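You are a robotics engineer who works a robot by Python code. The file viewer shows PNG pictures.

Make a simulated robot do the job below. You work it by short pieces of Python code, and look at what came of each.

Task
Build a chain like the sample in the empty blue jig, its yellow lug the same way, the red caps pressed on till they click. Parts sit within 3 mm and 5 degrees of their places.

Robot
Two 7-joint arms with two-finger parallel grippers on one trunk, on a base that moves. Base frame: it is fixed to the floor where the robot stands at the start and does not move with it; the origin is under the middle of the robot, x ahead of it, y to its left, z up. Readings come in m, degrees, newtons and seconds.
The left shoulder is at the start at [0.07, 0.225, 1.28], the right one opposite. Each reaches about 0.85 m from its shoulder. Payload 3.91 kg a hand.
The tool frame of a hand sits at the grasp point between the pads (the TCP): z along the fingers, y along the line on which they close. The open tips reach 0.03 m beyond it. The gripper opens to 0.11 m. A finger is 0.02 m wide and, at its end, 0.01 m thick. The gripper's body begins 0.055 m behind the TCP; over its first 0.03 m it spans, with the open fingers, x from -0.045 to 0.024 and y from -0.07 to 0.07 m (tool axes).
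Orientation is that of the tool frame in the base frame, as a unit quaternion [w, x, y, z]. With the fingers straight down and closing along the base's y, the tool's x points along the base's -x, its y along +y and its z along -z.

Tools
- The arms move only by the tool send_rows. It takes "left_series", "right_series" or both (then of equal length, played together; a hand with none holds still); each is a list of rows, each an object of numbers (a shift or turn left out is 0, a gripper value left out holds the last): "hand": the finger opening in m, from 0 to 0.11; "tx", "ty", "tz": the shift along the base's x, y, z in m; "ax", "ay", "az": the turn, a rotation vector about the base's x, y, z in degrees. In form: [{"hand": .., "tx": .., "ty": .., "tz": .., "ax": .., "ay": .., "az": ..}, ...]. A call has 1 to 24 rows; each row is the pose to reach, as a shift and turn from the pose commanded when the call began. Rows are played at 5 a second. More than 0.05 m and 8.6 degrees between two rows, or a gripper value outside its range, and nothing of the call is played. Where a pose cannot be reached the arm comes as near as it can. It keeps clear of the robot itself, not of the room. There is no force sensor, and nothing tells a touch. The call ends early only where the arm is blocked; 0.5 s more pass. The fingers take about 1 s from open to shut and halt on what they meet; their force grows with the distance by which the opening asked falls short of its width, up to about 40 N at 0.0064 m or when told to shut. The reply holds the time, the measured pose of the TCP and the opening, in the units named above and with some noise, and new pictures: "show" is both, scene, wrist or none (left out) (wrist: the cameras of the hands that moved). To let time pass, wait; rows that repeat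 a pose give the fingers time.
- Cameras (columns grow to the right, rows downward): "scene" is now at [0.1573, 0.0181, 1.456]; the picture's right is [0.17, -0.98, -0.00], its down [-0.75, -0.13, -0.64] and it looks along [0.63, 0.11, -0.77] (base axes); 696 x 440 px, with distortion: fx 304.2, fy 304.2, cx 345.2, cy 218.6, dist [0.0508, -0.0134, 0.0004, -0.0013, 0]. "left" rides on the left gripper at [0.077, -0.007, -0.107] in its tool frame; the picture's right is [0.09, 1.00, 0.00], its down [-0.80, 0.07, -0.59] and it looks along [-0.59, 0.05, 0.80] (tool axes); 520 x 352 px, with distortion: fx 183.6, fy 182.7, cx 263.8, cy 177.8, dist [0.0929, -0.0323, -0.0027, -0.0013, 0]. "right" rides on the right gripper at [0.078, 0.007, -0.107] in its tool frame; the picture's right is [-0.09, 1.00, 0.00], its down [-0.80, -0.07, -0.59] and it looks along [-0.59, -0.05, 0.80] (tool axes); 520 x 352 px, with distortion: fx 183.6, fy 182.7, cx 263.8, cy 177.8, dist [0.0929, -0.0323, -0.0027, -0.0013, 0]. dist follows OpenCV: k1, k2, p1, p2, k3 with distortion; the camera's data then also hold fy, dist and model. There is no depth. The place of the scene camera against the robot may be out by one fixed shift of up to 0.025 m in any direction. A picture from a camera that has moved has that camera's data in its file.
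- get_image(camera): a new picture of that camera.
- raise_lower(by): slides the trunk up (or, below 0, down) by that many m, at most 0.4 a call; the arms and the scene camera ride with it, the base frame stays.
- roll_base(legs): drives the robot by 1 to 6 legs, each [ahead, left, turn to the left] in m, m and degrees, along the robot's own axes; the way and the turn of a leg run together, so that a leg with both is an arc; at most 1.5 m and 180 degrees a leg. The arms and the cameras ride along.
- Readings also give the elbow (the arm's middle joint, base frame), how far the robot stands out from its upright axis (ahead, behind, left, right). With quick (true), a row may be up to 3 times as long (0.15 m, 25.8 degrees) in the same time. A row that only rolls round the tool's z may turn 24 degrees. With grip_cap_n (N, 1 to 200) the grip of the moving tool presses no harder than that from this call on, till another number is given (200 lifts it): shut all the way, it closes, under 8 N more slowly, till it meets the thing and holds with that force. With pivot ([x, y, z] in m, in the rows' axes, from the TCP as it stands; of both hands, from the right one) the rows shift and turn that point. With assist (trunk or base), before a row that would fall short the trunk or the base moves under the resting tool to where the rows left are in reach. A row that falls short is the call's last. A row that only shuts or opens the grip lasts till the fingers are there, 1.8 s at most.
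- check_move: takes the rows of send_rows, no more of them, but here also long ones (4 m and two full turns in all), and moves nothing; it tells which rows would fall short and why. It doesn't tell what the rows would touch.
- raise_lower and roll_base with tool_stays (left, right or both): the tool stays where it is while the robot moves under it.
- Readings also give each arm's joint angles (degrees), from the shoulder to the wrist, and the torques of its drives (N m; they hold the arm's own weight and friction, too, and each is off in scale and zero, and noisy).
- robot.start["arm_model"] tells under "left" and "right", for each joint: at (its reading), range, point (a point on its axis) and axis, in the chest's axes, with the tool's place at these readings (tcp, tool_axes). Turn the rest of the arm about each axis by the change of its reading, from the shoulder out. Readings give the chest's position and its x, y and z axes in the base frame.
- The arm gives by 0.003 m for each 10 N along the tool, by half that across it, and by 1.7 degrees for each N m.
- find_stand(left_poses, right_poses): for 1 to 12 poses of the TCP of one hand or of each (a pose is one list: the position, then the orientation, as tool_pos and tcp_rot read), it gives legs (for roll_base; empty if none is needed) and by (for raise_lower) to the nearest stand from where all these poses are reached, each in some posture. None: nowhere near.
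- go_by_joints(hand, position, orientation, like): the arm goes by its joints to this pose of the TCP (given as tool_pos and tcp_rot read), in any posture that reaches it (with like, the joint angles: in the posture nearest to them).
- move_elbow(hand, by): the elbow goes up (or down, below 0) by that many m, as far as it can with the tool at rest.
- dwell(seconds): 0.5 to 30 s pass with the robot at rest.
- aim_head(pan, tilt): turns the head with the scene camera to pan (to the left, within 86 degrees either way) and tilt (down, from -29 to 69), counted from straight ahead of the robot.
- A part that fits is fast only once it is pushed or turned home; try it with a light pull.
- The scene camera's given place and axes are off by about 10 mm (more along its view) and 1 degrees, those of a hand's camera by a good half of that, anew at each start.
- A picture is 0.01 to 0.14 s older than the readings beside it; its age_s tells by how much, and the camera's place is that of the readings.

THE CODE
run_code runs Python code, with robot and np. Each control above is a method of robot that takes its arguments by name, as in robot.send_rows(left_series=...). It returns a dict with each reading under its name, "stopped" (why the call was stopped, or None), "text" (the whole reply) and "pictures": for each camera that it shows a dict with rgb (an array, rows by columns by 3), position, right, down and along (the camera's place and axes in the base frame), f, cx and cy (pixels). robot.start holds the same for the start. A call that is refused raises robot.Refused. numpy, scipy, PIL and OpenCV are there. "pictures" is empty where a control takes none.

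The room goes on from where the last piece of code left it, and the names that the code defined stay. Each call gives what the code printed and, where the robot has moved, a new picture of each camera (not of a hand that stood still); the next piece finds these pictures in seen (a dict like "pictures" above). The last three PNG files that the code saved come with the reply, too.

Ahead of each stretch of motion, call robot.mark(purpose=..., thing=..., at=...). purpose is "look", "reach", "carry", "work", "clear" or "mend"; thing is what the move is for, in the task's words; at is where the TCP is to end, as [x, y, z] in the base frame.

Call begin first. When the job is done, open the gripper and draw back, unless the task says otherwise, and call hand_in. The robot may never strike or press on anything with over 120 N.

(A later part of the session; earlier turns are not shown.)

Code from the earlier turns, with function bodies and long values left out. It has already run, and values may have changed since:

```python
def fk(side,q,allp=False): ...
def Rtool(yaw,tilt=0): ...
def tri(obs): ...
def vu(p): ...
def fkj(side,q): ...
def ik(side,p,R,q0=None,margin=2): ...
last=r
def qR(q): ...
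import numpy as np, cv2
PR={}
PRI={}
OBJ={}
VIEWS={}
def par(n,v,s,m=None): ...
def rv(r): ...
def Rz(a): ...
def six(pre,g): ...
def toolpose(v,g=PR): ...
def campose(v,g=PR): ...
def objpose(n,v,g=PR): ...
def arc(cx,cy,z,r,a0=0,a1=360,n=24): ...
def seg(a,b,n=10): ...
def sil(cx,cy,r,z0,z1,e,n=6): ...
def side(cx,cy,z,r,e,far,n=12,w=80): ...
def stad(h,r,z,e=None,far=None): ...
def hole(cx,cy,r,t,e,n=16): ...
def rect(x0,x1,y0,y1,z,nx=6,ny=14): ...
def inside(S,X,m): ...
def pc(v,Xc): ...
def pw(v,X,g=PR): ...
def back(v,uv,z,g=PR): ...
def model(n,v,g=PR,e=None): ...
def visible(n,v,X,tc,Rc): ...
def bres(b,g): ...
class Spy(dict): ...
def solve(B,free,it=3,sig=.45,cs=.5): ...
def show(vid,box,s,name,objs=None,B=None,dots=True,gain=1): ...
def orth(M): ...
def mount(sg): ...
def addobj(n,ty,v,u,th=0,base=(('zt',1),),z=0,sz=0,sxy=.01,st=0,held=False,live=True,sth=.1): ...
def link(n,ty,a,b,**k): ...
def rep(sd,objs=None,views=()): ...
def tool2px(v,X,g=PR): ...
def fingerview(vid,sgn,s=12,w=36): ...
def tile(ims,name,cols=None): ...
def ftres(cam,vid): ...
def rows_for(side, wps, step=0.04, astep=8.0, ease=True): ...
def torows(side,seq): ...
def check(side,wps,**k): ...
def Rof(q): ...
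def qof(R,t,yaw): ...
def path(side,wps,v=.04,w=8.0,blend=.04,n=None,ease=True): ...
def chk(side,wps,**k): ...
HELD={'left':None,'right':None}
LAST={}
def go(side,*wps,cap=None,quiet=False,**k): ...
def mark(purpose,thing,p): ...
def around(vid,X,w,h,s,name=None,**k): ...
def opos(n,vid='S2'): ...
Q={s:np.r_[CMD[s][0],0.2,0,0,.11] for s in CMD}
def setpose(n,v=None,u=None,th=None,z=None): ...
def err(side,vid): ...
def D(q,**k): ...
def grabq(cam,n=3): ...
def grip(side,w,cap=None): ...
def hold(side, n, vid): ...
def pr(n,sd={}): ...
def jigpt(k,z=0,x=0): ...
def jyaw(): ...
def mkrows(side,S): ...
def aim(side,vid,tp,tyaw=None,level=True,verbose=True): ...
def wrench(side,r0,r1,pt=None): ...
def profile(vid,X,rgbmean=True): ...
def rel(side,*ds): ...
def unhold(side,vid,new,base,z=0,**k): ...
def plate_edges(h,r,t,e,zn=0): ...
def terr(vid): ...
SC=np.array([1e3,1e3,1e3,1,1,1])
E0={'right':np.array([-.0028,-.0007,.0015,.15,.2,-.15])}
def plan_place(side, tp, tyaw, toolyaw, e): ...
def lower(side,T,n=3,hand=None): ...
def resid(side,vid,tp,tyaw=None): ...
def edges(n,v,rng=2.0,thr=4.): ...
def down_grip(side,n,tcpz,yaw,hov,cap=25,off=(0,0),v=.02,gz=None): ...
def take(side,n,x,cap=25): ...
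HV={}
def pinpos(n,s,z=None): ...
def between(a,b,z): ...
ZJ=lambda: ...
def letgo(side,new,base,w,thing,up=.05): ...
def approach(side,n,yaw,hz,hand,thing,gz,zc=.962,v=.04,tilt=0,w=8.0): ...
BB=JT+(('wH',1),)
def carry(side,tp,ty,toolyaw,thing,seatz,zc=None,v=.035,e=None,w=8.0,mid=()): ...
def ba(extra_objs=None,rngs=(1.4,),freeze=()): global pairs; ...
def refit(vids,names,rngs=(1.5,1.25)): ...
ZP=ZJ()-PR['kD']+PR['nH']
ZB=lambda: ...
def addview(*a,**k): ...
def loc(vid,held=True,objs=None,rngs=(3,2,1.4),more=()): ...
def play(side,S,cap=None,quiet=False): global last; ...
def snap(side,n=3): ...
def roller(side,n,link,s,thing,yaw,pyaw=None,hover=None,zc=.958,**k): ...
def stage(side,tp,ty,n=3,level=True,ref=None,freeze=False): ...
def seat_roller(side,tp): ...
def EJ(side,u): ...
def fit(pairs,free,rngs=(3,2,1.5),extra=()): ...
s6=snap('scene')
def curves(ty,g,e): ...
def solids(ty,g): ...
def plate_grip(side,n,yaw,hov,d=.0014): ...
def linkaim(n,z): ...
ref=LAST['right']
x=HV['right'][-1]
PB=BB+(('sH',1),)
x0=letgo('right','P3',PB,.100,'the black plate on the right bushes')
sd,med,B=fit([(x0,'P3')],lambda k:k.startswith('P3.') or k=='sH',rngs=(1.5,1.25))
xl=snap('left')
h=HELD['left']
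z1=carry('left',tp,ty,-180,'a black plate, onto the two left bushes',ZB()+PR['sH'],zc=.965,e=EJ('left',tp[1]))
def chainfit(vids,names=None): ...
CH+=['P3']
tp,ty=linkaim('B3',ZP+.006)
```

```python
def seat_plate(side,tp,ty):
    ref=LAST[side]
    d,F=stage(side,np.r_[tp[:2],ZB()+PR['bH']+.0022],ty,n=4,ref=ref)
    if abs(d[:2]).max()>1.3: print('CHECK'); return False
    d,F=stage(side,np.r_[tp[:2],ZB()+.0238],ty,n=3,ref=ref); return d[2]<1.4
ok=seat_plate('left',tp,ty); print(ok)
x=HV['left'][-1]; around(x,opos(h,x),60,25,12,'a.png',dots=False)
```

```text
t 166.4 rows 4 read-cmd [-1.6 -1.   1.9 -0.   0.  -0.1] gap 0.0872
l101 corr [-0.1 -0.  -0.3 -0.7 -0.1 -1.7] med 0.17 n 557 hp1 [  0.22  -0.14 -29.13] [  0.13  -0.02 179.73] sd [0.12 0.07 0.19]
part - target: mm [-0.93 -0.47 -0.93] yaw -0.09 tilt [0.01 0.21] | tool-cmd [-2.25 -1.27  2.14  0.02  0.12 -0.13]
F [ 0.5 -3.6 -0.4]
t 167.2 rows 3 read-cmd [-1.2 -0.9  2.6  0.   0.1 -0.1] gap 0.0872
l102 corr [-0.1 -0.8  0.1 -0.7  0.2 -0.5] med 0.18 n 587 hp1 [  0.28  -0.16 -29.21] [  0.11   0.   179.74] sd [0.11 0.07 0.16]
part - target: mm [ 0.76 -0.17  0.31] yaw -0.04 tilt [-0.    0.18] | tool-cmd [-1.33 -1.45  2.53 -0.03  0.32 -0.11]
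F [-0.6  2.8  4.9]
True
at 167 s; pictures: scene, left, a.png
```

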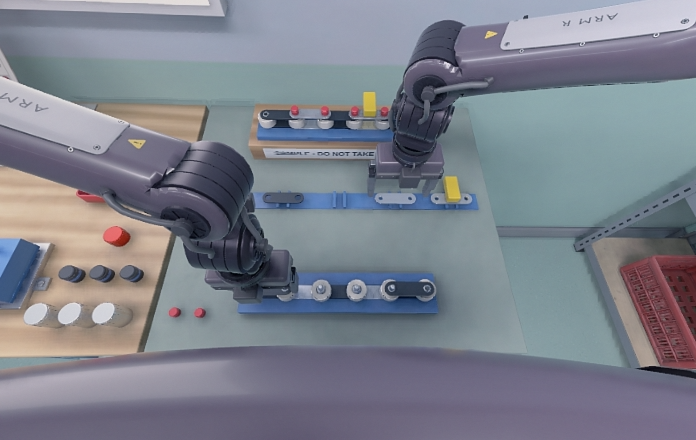

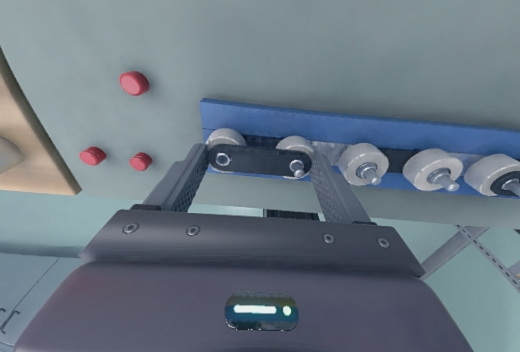

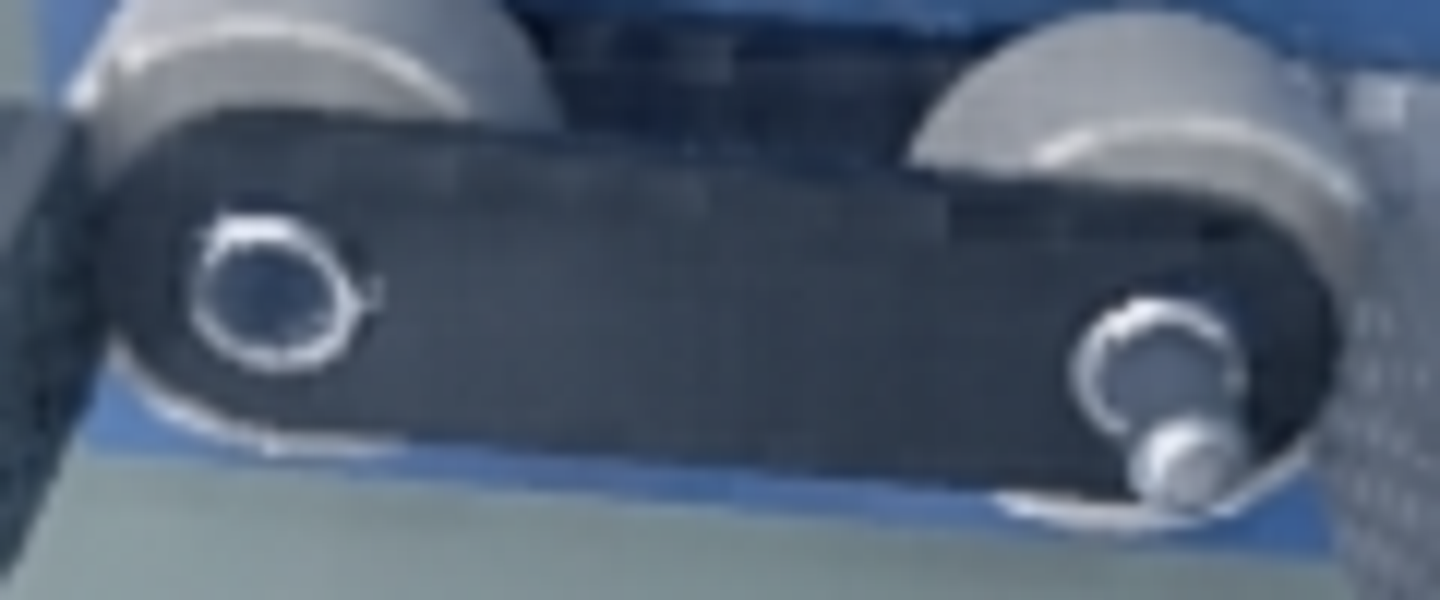

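```python
def stage(side,tp,ty,n=3,level=True,ref=None,freeze=False,gain=.72):
    h=HELD[side]; T=aim(side,HV[side][-1],tp,ty,level=level,verbose=False); r0=ref or LAST[side]
    q=Q[side]; T[[0,1,3,4,5]]=q[[0,1,3,4,5]]+gain*(T-q[:6])[[0,1,3,4,5]]
    lower(side,T,n); F=wrench(side,r0,last)[0]
    x=snap(side)
    if freeze: loc(x,held=False)
    else: loc(x,more=[(k,h) for k in HV[side][-3:]])
    HV[side].append(x); aim(side,x,tp,ty); d=resid(side,x,tp,ty); print('F',F.round(1)); return d,F
PRI['sH']=(PR['sH'],0)
x0=letgo('left','P1',PB,.100,'the black plate on the left bushes'); CH+=['P1']
xl=approach('left','p2',-180+np.degrees(PR['p2.5']),.918,.102,'the last black plate',.891,zc=.958)
loc(x0); chainfit([x0])
y=plate_grip('left','p2',-180+np.degrees(PR['p2.5']),xl); h=HELD['left']
tp,ty=linkaim('B2',ZP+.006)
z1=carry('left',tp,ty,-180,'the last black plate, onto the two middle bushes',ZB()+PR['sH'],zc=.965,e=EJ('left',tp[1])+[.0005,0,-.0003,0,0,0])
chainfit([z1,x0]); tp,ty=linkaim('B2',ZP+.006); aim('left',z1,tp,ty)
ok=seat_plate('left',tp,ty); print(ok)
x=HV['left'][-1]; around(x,opos(h,x),130,30,7,'a.png',dots=False)
```

```text
t 168.3 rows 1 read-cmd [-1.2 -0.9  2.1  0.  -0.1 -0.1] gap 0.1002
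t 170.7 rows 8 read-cmd [-2.1  0.6  2.6 -0.1 -0.1  0.1] gap 0.1021
l104 corr [-0.4 -1.1 -0.1 -1.7 -0.2 -0.8] med 0.12 n 63 
p2 moved by [-0.08 -0.1   0.    0.    0.   -0.08] med 0.24 pts 84
l103 corr [ 0.3 -1.6 -1.2  1.1  0.1  0.1] med 0.17 n 576 
chain 0.15 G1(489.5,20.5,-0.6) G2(489.6,-105.5,0.6) B1(490.0,-167.9,0.3) B2(489.3,-41.9,-0.1) B3(489.6,84.0,0.4) R1(489.9,115.0,0.0) R2(489.7,52.6,0.0) R3(488.9,-10.7,0.0) R4(489.3,-74.4,0.0) R5(489.8,-135.2,0.0) R6(490.4,-198.6,0.0) P3(489.9,-167.6,-0.1) P1(490.5,83.8,0.4)
t 171.6 rows 3 read-cmd [-1.2  1.1  2.8 -0.1  0.1  0.1] gap 0.1021
l105 corr [-1.1 -1.   0.1 -0.7  0.5 -1.5] med 0.17 n 123 
err [-3.05 -0.33  2.55 -0.07  0.13  0.1 ] tips below plate [1.6  1.73]
t 173.0 rows 1 read-cmd [-1.4  1.   3.2 -0.1 -0.3  0.2] gap 0.0873
hp2 [  0.11   0.17 -28.33] [ -0.09   0.2  179.94] sd [0. 0. 0.]
l106 corr [ 0.5 -0.7 -0.3  0.3  0.   1.7] med 0.15 n 125 hp2 [  0.22  -0.24 -28.72] [ -0.07   0.04 179.87] sd [0.19 0.12 0.29]
t 175.7 rows 11 read-cmd [-0.6 -1.2 -0.3  0.  -0.  -0. ] gap 0.0873
l107 corr [ 0.6 -0.8 -0.5  0.7 -1.3 -0.2] med 0.19 n 663 hp2 [  0.25  -0.2  -28.82] [ -0.    -0.03 180.01] sd [0.14 0.08 0.21]
part - target: mm [ 0.93  0.94 -2.9 ] yaw 0.18 tilt [-0.05 -0.09] | tool-cmd [-1.32 -1.15 -0.1   0.04 -0.06 -0.12]
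chain 0.16 G1(489.7,20.7,-0.7) G2(489.6,-105.4,0.4) B1(489.8,-167.9,0.2) B2(489.3,-41.8,-0.1) B3(489.7,84.3,0.4) R1(490.0,115.0,0.0) R2(489.8,52.6,0.0) R3(488.9,-10.6,0.0) R4(489.3,-74.3,0.0) R5(489.8,-135.3,0.0) R6(490.2,-198.4,0.0) P3(489.8,-167.6,-0.1) P1(490.5,83.9,0.4)
part - target: mm [ 0.99  0.95 -2.88] yaw 0.19 tilt [-0.06 -0.08] | tool-cmd [-1.32 -1.07 -0.08  0.03 -0.05 -0.11]
t 176.9 rows 4 read-cmd [-1.3 -1.2  1.8  0.2 -0.1  0. ] gap 0.0873
l108 corr [0.6 0.1 0.  0.6 0.8 1. ] med 0.17 n 632 hp2 [  0.24  -0.14 -28.85] [ -0.01  -0.11 180.03] sd [0.11 0.07 0.18]
part - target: mm [ 0.01 -0.8   1.8 ] yaw 0.12 tilt [-0.03  0.07] | tool-cmd [-1.58 -2.06  1.76  0.08 -0.03 -0.08]
F [ 1.7 -0.6  3. ]
t 177.9 rows 3 read-cmd [-1.6 -2.9  2.3  0.3 -0.2  0. ] gap 0.0873
l109 corr [ 0.8 -0.2 -0.3 -0.4 -0.2  0.2] med 0.19 n 651 hp2 [  0.28  -0.16 -28.94] [ -0.    -0.2  180.03] sd [0.1  0.06 0.16]
part - target: mm [-0.32 -0.44  0.26] yaw 0.17 tilt [-0.1  0.2] | tool-cmd [-1.82 -2.26  2.11  0.21  0.05 -0.01]
F [1.9 2.  1.1]
True
at 178 s; pictures: scene, left, a.png
```

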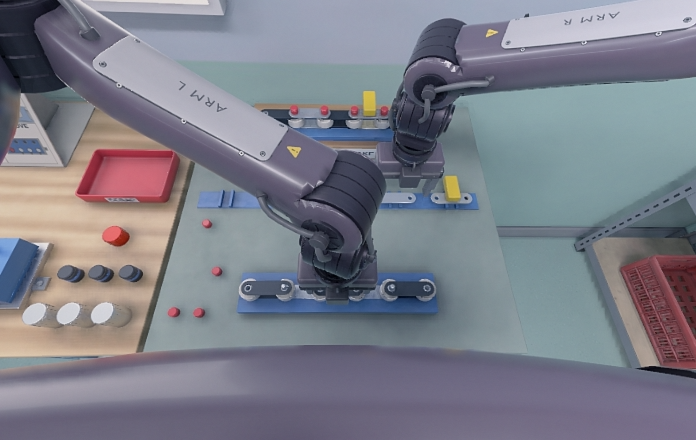

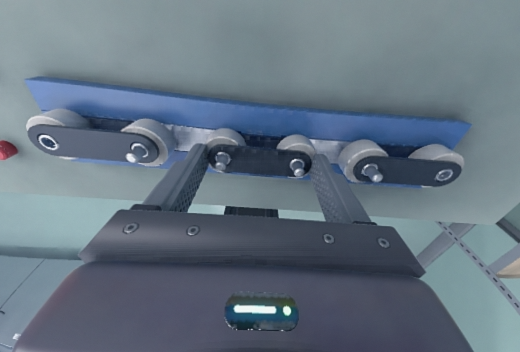

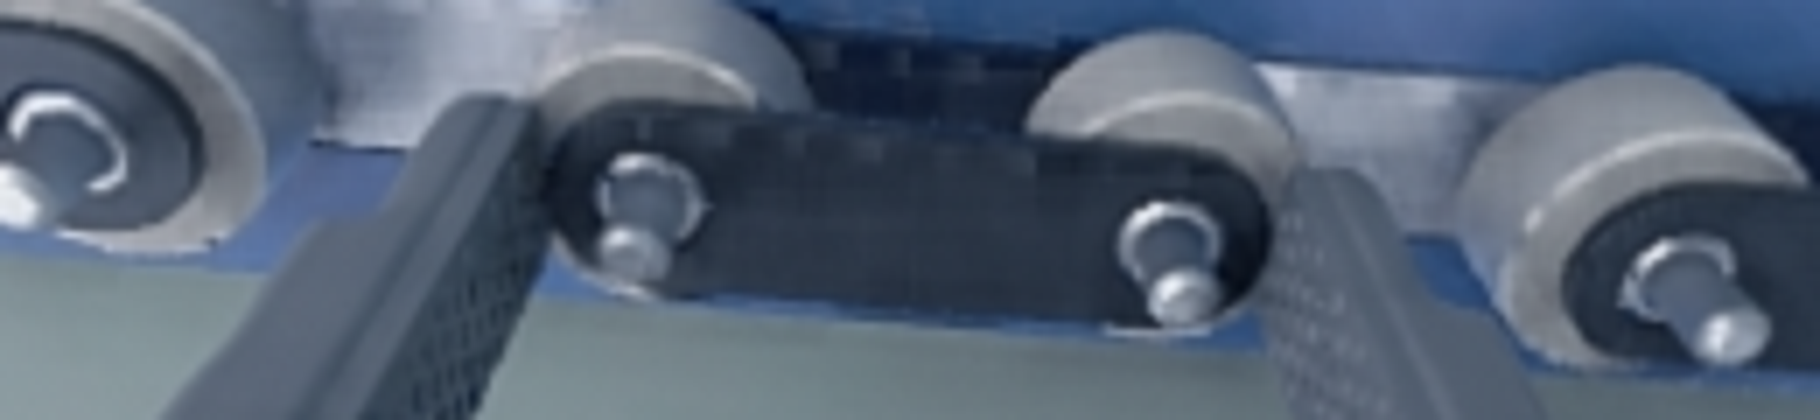

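```python
x0=letgo('left','P2',PB,.099,'the black plate on the middle bushes'); CH+=['P2']
xlc=approach('left','c4',-180,.905,.034,'a red cap',PR['zt']+.032,zc=.958)
loc(x0); chainfit([x0,HV['left'][-1],HV['left'][-2]])
xr=snap('right'); loc(xr); refit([xr],['p4'])
mark('reach','the plain grey plate',np.r_[opos('p4')[:2],.891])
y=plate_grip('right','p4',180+np.degrees(PR['p4.5']),xr,d=.0012); h=HELD['right']
tp,ty=linkaim('G1',ZP+.008)
z1=carry('right',tp,ty,180,'the plain grey plate, onto the two left pins',ZB()+PR['bH'],zc=.965,e=EJ('right',tp[1]))
chainfit([z1,x0]); tp,ty=linkaim('G1',ZP+.008); aim('right',z1,tp,ty)
tile([around(xlc,opos('c4'),50,25,14),around(z1,opos(h,z1)-[0,0,.005],60,30,12),around(z1,opos(h,z1)-[0,0,.005],60,30,12,dots=False)],'a.png',1)
```

```text
t 178.6 rows 1 read-cmd [-1.7 -2.6  2.8  0.3 -0.   0. ] gap 0.0992
t 182.0 rows 11 read-cmd [-2.3  0.4  2.8 -0.   0.1  0.2] gap 0.0344
l111 corr [-0.1 -0.   0.3  0.1 -0.1  0.2] med 0.17 n 69 
c4 moved by [0.65 1.11 0.   0.   0.   0.  ] med 0.38 pts 30
l110 corr [ 0.7 -0.4 -0.3  0.4 -0.9 -0.1] med 0.19 n 646 
chain 0.17 G1(489.8,20.8,-0.8) G2(489.5,-105.3,0.3) B1(489.9,-167.9,0.1) B2(489.4,-42.1,-0.1) B3(489.8,84.5,0.5) R1(490.0,114.9,0.0) R2(489.8,52.5,0.0) R3(488.9,-10.7,0.0) R4(489.3,-74.3,0.0) R5(489.8,-135.4,0.0) R6(490.2,-198.5,0.0) P3(489.8,-167.4,-0.1) P1(490.6,84.1,0.4) P2(489.0,-41.9,-0.1)
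r112 corr [ 0.2 -0.2 -1.1  0.3 -0.5 -0.5] med 0.13 n 192 
p4 [ 689.75 -161.72    0.  ] [0.   0.   0.13] sd [0.07 0.09 0.  ]
t 183.2 rows 3 read-cmd [-1.3 -1.5  2.   0.1 -0.1  0.1] gap 0.1024
r113 corr [ 0.1  0.5 -0.2  0.2 -0.7  2. ] med 0.14 n 175 
err [-2.93 -0.6   0.98  0.22  0.06 -0.03] tips below plate [1.17 1.14]
t 185.2 rows 1 read-cmd [-2.3 -2.3  1.7  0.1 -0.1  0.1] gap 0.0874
hp4 [  0.34   0.18 -28.84] [  0.02   0.04 179.96] sd [0. 0. 0.]
r114 corr [ 0.6 -0.2  0.8 -1.  -0.3  1.3] med 0.15 n 181 hp4 [  0.57   0.03 -28.67] [  0.04   0.01 180.01] sd [0.17 0.09 0.24]
t 188.2 rows 12 read-cmd [-3.3 -1.8  1.8 -0.2  0.1 -0.1] gap 0.0874
r115 corr [-0.4 -0.4  1.1 -1.4  1.5 -1.5] med 0.17 n 678 hp4 [  0.61   0.04 -28.81] [ -0.01  -0.03 179.91] sd [0.14 0.08 0.21]
part - target: mm [-0.96 -1.47 -0.28] yaw -0.23 tilt [0.06 0.29] | tool-cmd [-3.18 -1.27  1.46 -0.08  0.3  -0.  ]
chain 0.16 G1(489.8,20.8,-0.7) G2(489.5,-105.3,0.3) B1(489.9,-167.8,0.1) B2(489.3,-42.1,-0.1) B3(489.7,84.5,0.6) R1(489.9,115.0,0.0) R2(489.8,52.5,0.0) R3(488.9,-10.7,0.0) R4(489.3,-74.3,0.0) R5(489.7,-135.4,0.0) R6(490.1,-198.5,0.0) P3(489.8,-167.5,-0.0) P1(490.5,84.1,0.3) P2(489.0,-41.9,0.0)
part - target: mm [-1.01 -1.53 -0.25] yaw -0.4 tilt [0.07 0.27] | tool-cmd [-3.22 -1.3   1.48 -0.08  0.28 -0.01]
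at 188 s; pictures: scene, right, left
```

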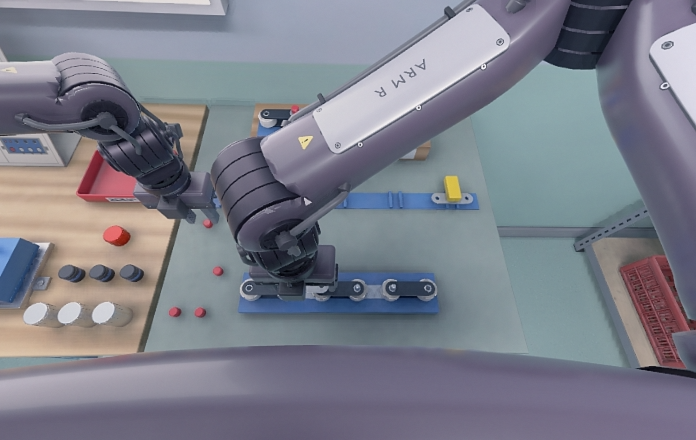

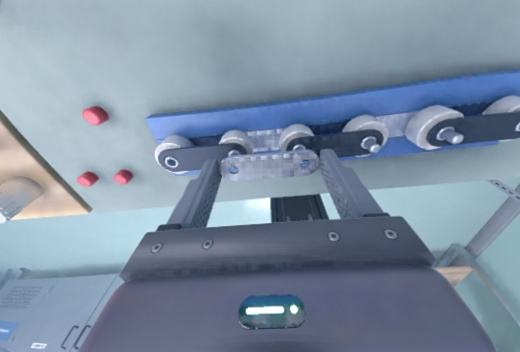

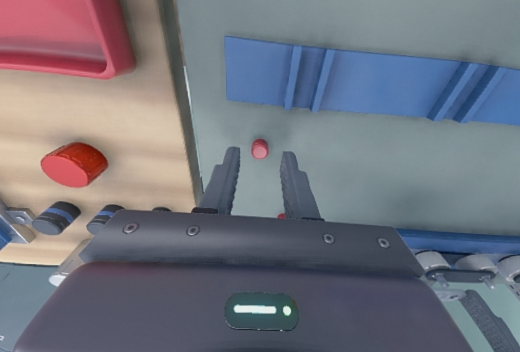

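```python
ref=LAST['right']
d,F=stage('right',np.r_[tp[:2],ZP+.0025],ty,n=3,ref=ref,gain=.8)
x=HV['right'][-1]; tile([around(x,opos(h,x),60,25,12),around(x,opos(h,x),60,25,12,dots=False),around(xlc,opos('c4'),50,20,14)],'a.png',1)
```

```text
t 189.0 rows 3 read-cmd [-4.2 -1.7  2.5  0.  -0.1  0. ] gap 0.0874
r116 corr [ 1.1  0.3 -0.7 -2.  -0.2  0.1] med 0.17 n 649 hp4 [  0.65   0.01 -28.9 ] [ -0.01  -0.09 179.93] sd [0.13 0.07 0.18]
part - target: mm [-0.79  0.23  0.49] yaw 0.12 tilt [-0.01 -0.06] | tool-cmd [-3.85 -0.78  2.06  0.1   0.11  0.01]
F [-0.1  2.8 -0.8]
at 189 s; pictures: scene, right, a.png
```

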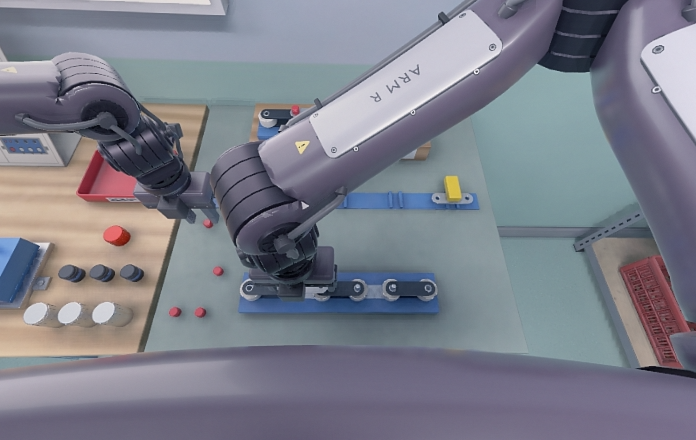

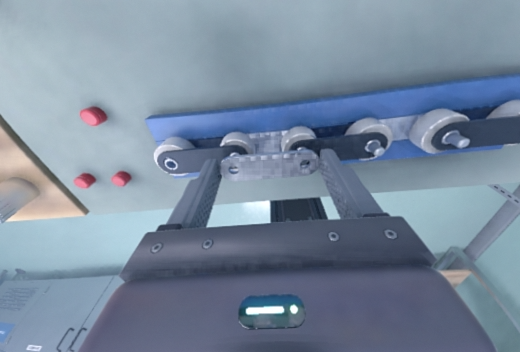

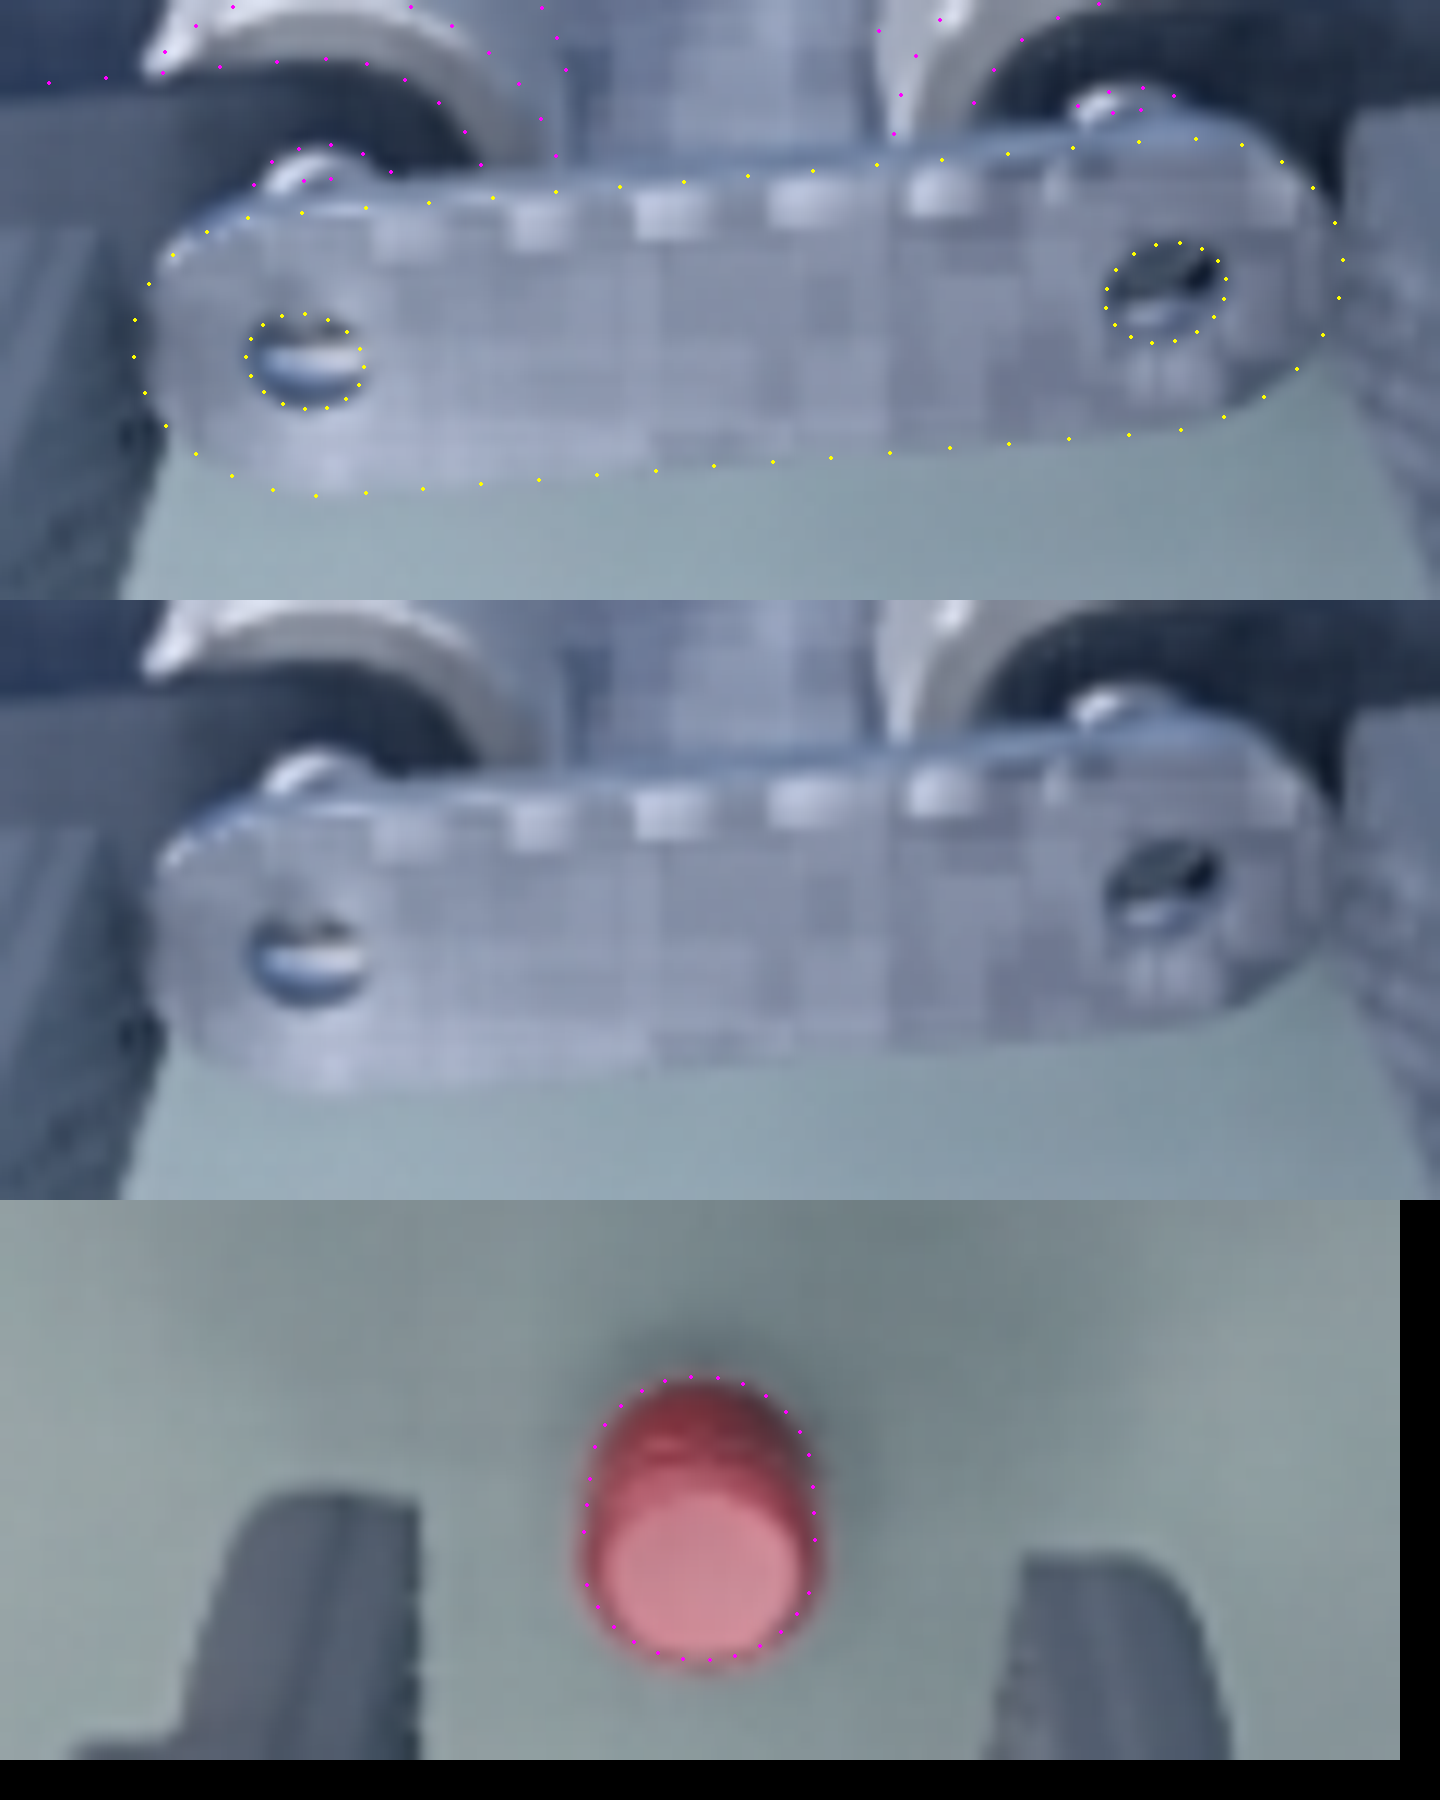

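```python
d,F=stage('right',np.r_[tp[:2],ZP-.0035],ty,n=4,ref=ref,gain=.8)
if d[2]<1.5:
    d,F=stage('right',np.r_[tp[:2],ZB()+PR['sH']+PR['pT']+.0012],ty,n=3,ref=ref)
x=HV['right'][-1]; tile([around(x,opos(h,x),60,25,12),around(x,opos(h,x),60,25,12,dots=False)],'a.png',1)
```

```text
t 190.3 rows 4 read-cmd [-3.4 -0.7  0.6  0.1 -0.1  0. ] gap 0.0874
r117 corr [ 0.   1.1 -0.3 -1.6  0.  -0.1] med 0.19 n 637 hp4 [  0.64   0.   -28.91] [ -0.03  -0.14 179.92] sd [0.12 0.06 0.17]
part - target: mm [ 0.16  0.13 -0.67] yaw 0.1 tilt [-0.01 -0.04] | tool-cmd [-3.58 -0.69  1.41  0.19  0.03  0.05]
F [-0.3  0.3  1.7]
t 191.1 rows 3 read-cmd [-4.1 -0.5  2.1  0.3 -0.2  0.1] gap 0.0874
r118 corr [-0.4 -0.9 -0.2  0.2  0.9 -1.1] med 0.22 n 611 hp4 [  0.5    0.02 -28.99] [ -0.07  -0.32 179.85] sd [0.13 0.07 0.19]
part - target: mm [ 0.24 -0.25  0.11] yaw 0.09 tilt [0.02 0.14] | tool-cmd [-3.53 -0.94  1.6   0.31  0.01  0.07]
F [ 0.3  3.5 -1.8]
at 191 s; pictures: scene, right, a.png
```

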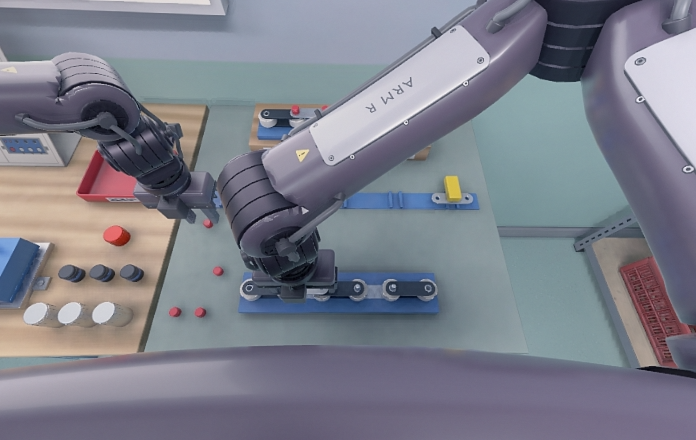

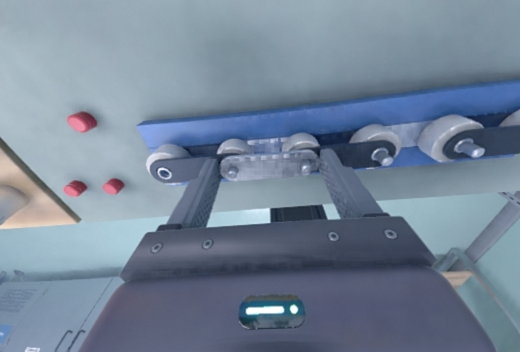

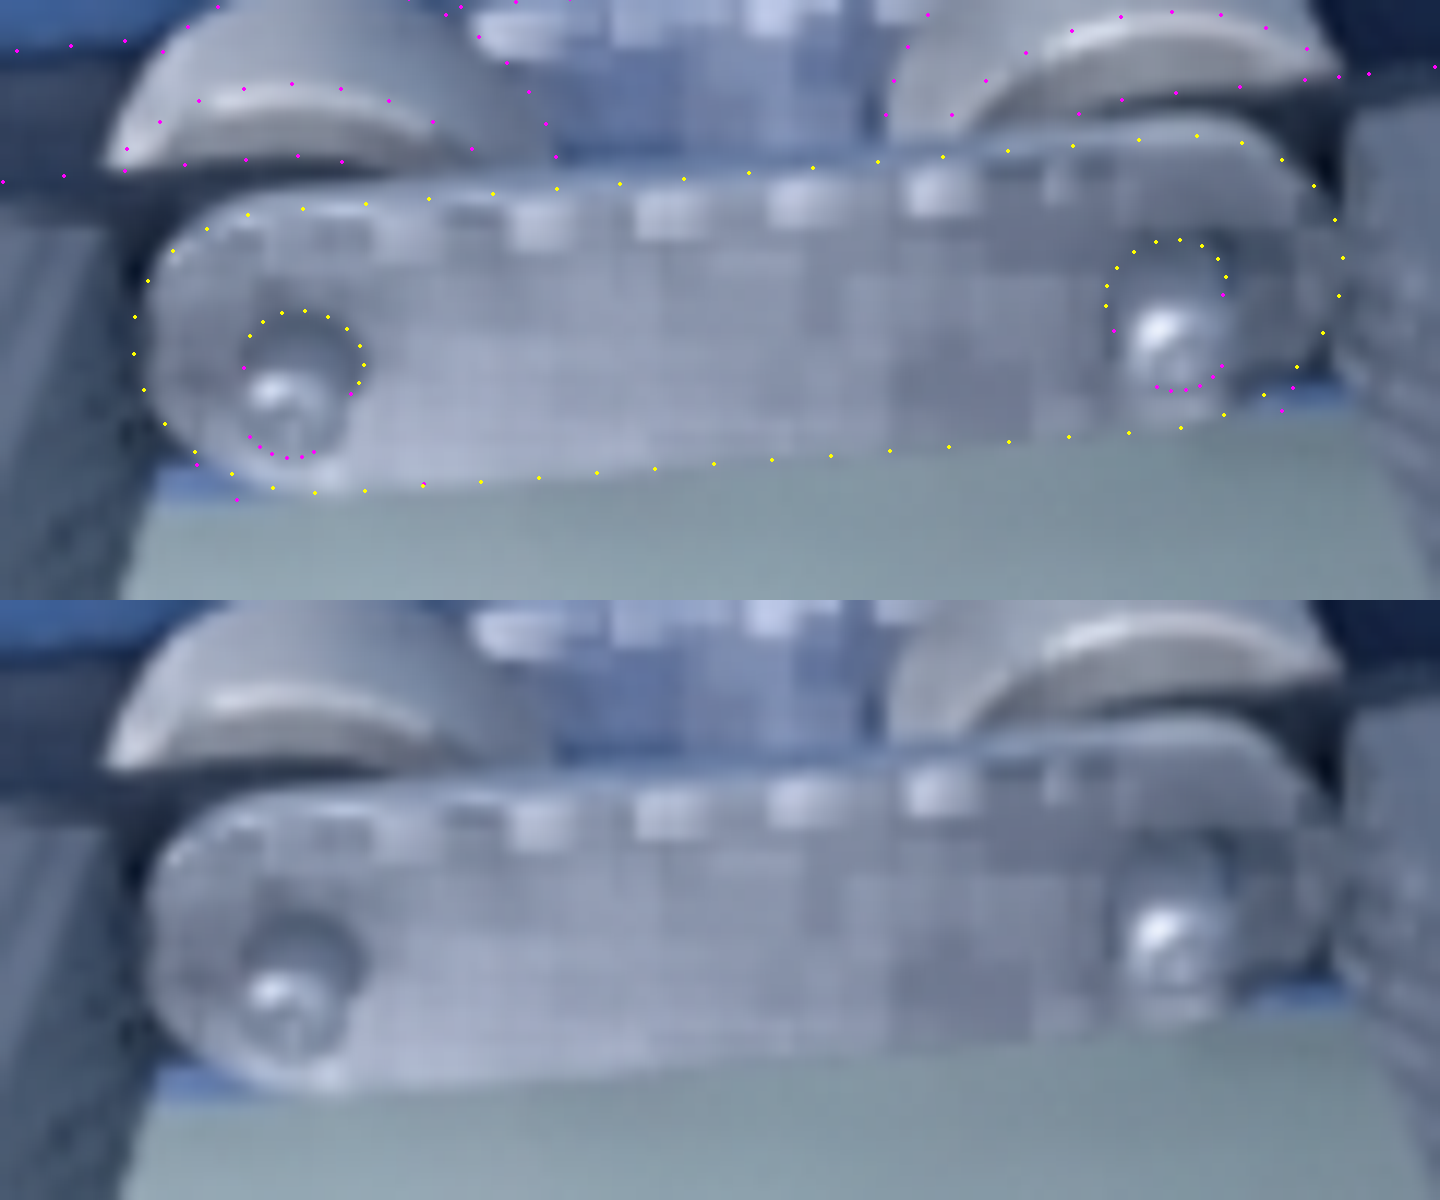

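```python
par('oZ',.0275,.001)
OB=BB+(('oZ',1),)
x0=letgo('right','O1',OB,.097,'the plain grey plate on the left pins'); CH+=['O1']
xr=approach('right','p5',180+np.degrees(PR['p5.5']),.935,.044,'the plate with the yellow lug',.902,zc=.96)
loc(x0,objs=[n for n in VIEWS[x0]['objs'] if n!='O1'])
sd,med,B=fit([(x0,'O1')],lambda k:k.startswith('O1.') or k=='oZ',rngs=(1.5,1.25)); pr('O1',sd); print(PR['oZ'],sd['oZ'])
for k,(v_,s_) in dict(lH=(.02,.004),lW=(.012,.003),lx0=(-.011,.004),lx1=(.046,.006)).items(): par(k,v_,s_)
_cur2=curves; _sol2=solids
def curves(ty,g,e):
    L=_cur2(ty,g,e)
    if ty=='lug': L=L+rect(g['lx0'],g['lx1'],-g['lW'],g['lW'],g['pT']+g['lH'],14,8)
    return L
def solids(ty,g):
    if ty=='lug': return [(-g['pitch']/2,g['pitch']/2,g['pR'],0,g['pT']),('b',g['lx0'],g['lx1'],-g['lW'],g['lW'],g['pT'],g['pT']+g['lH'])]
    return _sol2(ty,g)
vs=['S2','R2','r10','r96','r112','r34',s6,xr]
sd,med,B=fit([(x,'p5') for x in vs],lambda k:k in('lH','lW','lx0','lx1') or k.startswith('p5.'),rngs=(5,4,2.5,1.5)); print(med,[round(PR[k]*1e3,2) for k in('lH','lW','lx0','lx1')]); pr('p5')
# the sample's lug plate, for comparison
addobj('SL','lug',.8865,-.1045,0,z=.081,sz=.01,live=False)
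for x in ('S2','L2','R2',s6): VIEWS[x]['objs'].append('SL')
sd,med,B=fit([(x,'SL') for x in ('S2','L2','R2',s6)],lambda k:k.startswith('SL.'),rngs=(5,3,2)); pr('SL',sd)
tile([around(xr,opos('p5')+[.01,0,.01],70,45,8),around('S2',opos('SL')+[.01,0,.01],35,22,16),around('L2',opos('SL')+[.01,0,.01],47,30,12),around('r96',opos('p5')+[.01,0,.01],70,45,8)][:3],'a.png',1)
around('S2',opos('SL')+[.01,0,.01],35,22,16,'b.png'); around('L2',opos('SL')+[.01,0,.01],47,30,12,'c.png'); around(xr,opos('p5')+[.01,0,.01],70,45,8,'a.png')
```

```text
t 192.1 rows 1 read-cmd [-3.9 -0.6  2.1  0.3 -0.1  0.2] gap 0.0974
t 195.0 rows 12 read-cmd [-3.1 -1.7 -0.8 -0.1  0.2 -0.1] gap 0.0443
r120 corr [ 0.1  0.2 -0.9  0.3 -0.7 -0. ] med 0.23 n 149 
p5 moved by [ 0.04 -0.44  0.    0.    0.   -0.01] med 0.08 pts 64
r119 corr [-0.3 -0.9 -0.2  0.5  0.8 -1.2] med 0.18 n 549 
O1 [490.47  20.37   0.  ] [ 0.    0.   -0.37] sd [0.22 0.11 0.  ]
0.028444618064475412 0.0003274126485606483
0.21572263928478141 [np.float64(16.44), np.float64(12.94), np.float64(-9.95), np.float64(45.13)]
p5 [ 690.   -281.64    0.  ] [0.   0.   0.05] sd [0. 0. 0.]
SL [ 884.38 -106.25   77.26] [0.   0.   1.83] sd [0.61 0.3  0.54]
at 195 s; pictures: scene, right, b.png, c.png, a.png
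```

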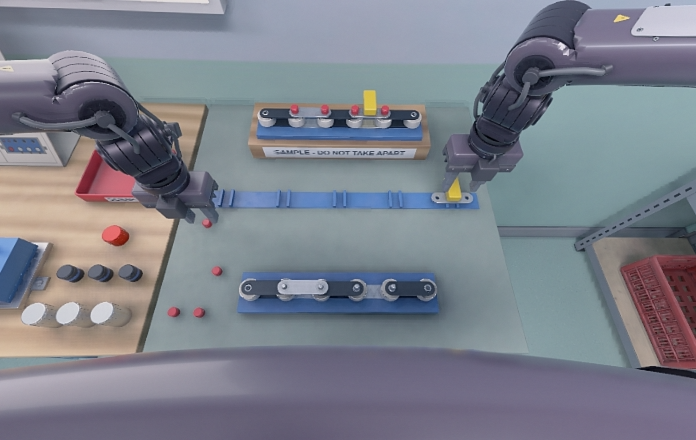

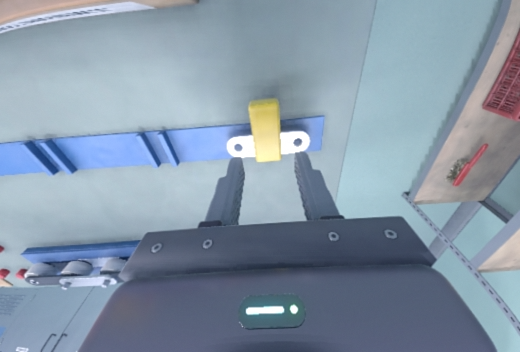

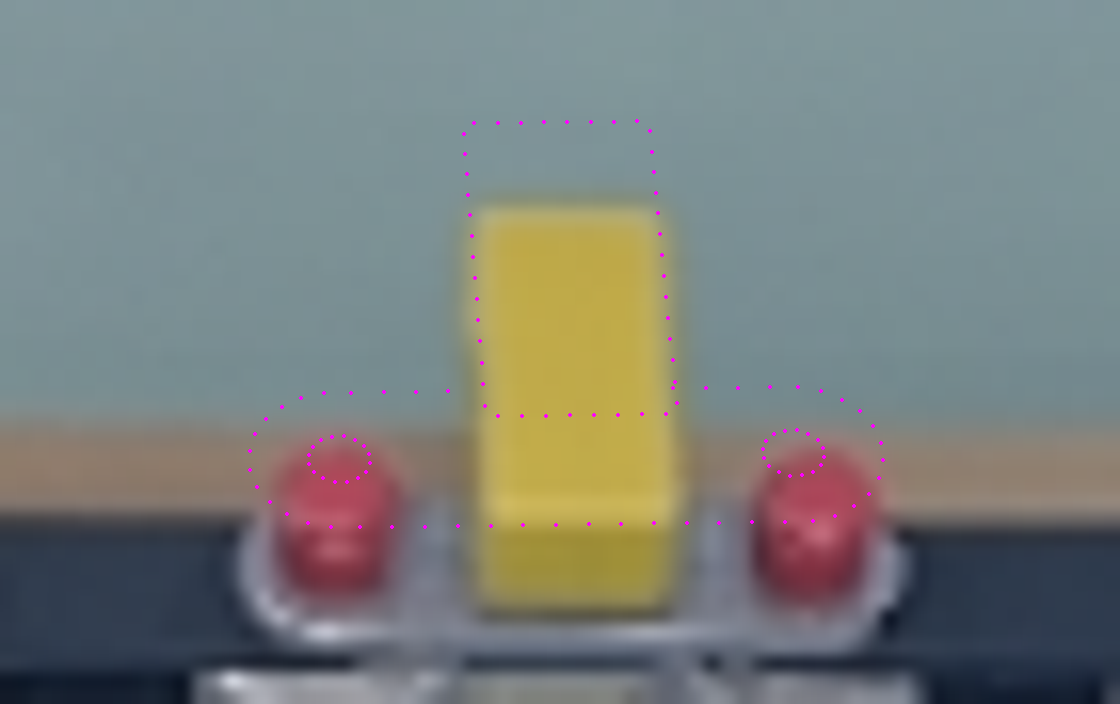

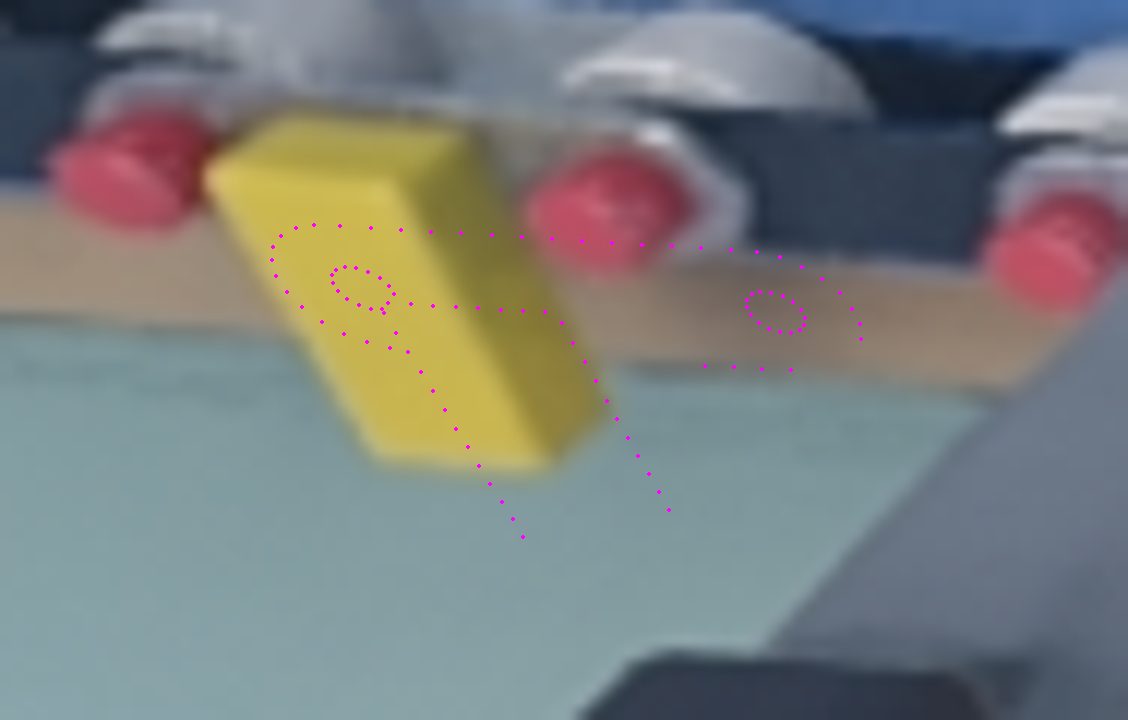

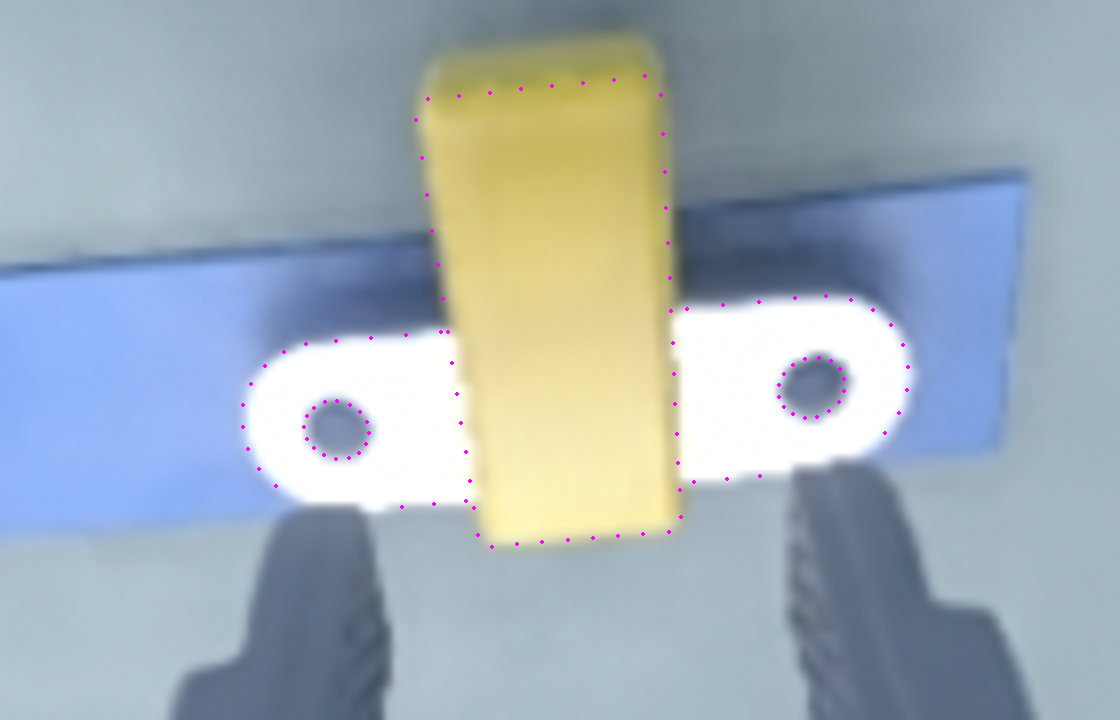

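```python
for x in ('S2','L2','R2',s6): VIEWS[x]['objs'].remove('SL')
t=opos('p5'); e=.5*E0['right']+.5*terr(xr); e[2]=.001
T=np.r_[t[0]+.006,t[1],t[2]+PR['pT']+.005+.03,180+np.degrees(PR['p5.5']),0,0]-e
go('right',D(T,z=T[2]+.02),D(T,hand=.040),v=.015,blend=.008); x=snap('right'); loc(x); print((terr(x)*SC).round(2))
y=take('right','p5',x,cap=25); h=HELD['right']
tp,ty=linkaim('G2',ZP+.008)
z1=carry('right',tp,ty,180,'the plate with the yellow lug, onto the two right pins',ZB()+PR['bH'],zc=.975,e=EJ('right',tp[1])+[-.0005,-.0004,0,0,0,0])
chainfit([z1,x0]); tp,ty=linkaim('G2',ZP+.008); aim('right',z1,tp,ty)
ref=LAST['right']
d,F=stage('right',np.r_[tp[:2],ZP+.0025],ty,n=3,ref=ref,gain=.8)
x=HV['right'][-1]; tile([around(x,opos(h,x),60,35,12),around(x,opos(h,x),60,35,12,dots=False)],'a.png',1)
```

```text
t 196.2 rows 4 read-cmd [-1.7 -0.7  0.6 -0.2  0.1 -0.2] gap 0.0402
r121 corr [ 1.2  0.8 -0.7 -2.5 -1.3  1.7] med 0.25 n 159 
[-1.17 -1.28  1.56 -0.03  0.16 -0.09]
t 197.6 rows 1 read-cmd [-1.5 -1.1  0.4 -0.2 -0.1 -0. ] gap 0.0255
hp5 [  7.03  -0.27 -38.91] [   0.03    0.03 -179.93] sd [0. 0. 0.]
r122 corr [-0.3  0.1 -0.3  0.2 -0.4  0.4] med 0.17 n 158 hp5 [  7.11   0.12 -38.7 ] [  -0.1     0.11 -180.22] sd [0.2  0.1  0.29]
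t 200.5 rows 12 read-cmd [-4.4  0.3  0.7 -0.2  0.1 -0. ] gap 0.0254
r123 corr [ 0.7  0.9  0.  -0.3  1.3 -0.2] med 0.19 n 638 hp5 [  7.06   0.1  -38.84] [  -0.      0.24 -180.25] sd [0.16 0.08 0.24]
part - target: mm [-0.64  1.18 -1.28] yaw -0.27 tilt [-0.12  0.08] | tool-cmd [-3.45 -0.37  0.44 -0.19  0.26  0.02]
chain 0.18 G1(489.8,20.9,-0.4) G2(489.5,-105.4,0.5) B1(489.8,-167.7,0.1) B2(489.2,-42.2,0.1) B3(489.6,84.6,0.8) R1(489.9,115.0,0.0) R2(489.8,52.6,0.0) R3(488.9,-10.8,0.0) R4(489.2,-74.2,0.0) R5(489.7,-135.4,0.0) R6(490.3,-198.7,0.0) P3(489.8,-167.5,0.0) P1(490.5,84.0,0.5) P2(489.0,-42.0,-0.1) O1(490.1,20.3,-0.4)
part - target: mm [-0.76  1.23 -1.32] yaw -0.39 tilt [-0.1  -0.01] | tool-cmd [-3.6  -0.45  0.4  -0.18  0.17 -0.  ]
t 201.3 rows 3 read-cmd [-2.5 -0.6  1.2 -0.1  0.2  0.2] gap 0.0254
r124 corr [-0.7 -0.9  0.  -0.3  0.3 -1.9] med 0.18 n 615 hp5 [  7.03   0.1  -38.9 ] [   0.01    0.32 -180.27] sd [0.14 0.06 0.21]
part - target: mm [ 0.66 -0.13  0.4 ] yaw 0.07 tilt [-0.17 -0.03] | tool-cmd [-2.78 -0.72  0.85 -0.02  0.22  0.14]
F [-0.1 -1.6  2. ]
at 201 s; pictures: scene, right, a.png
```

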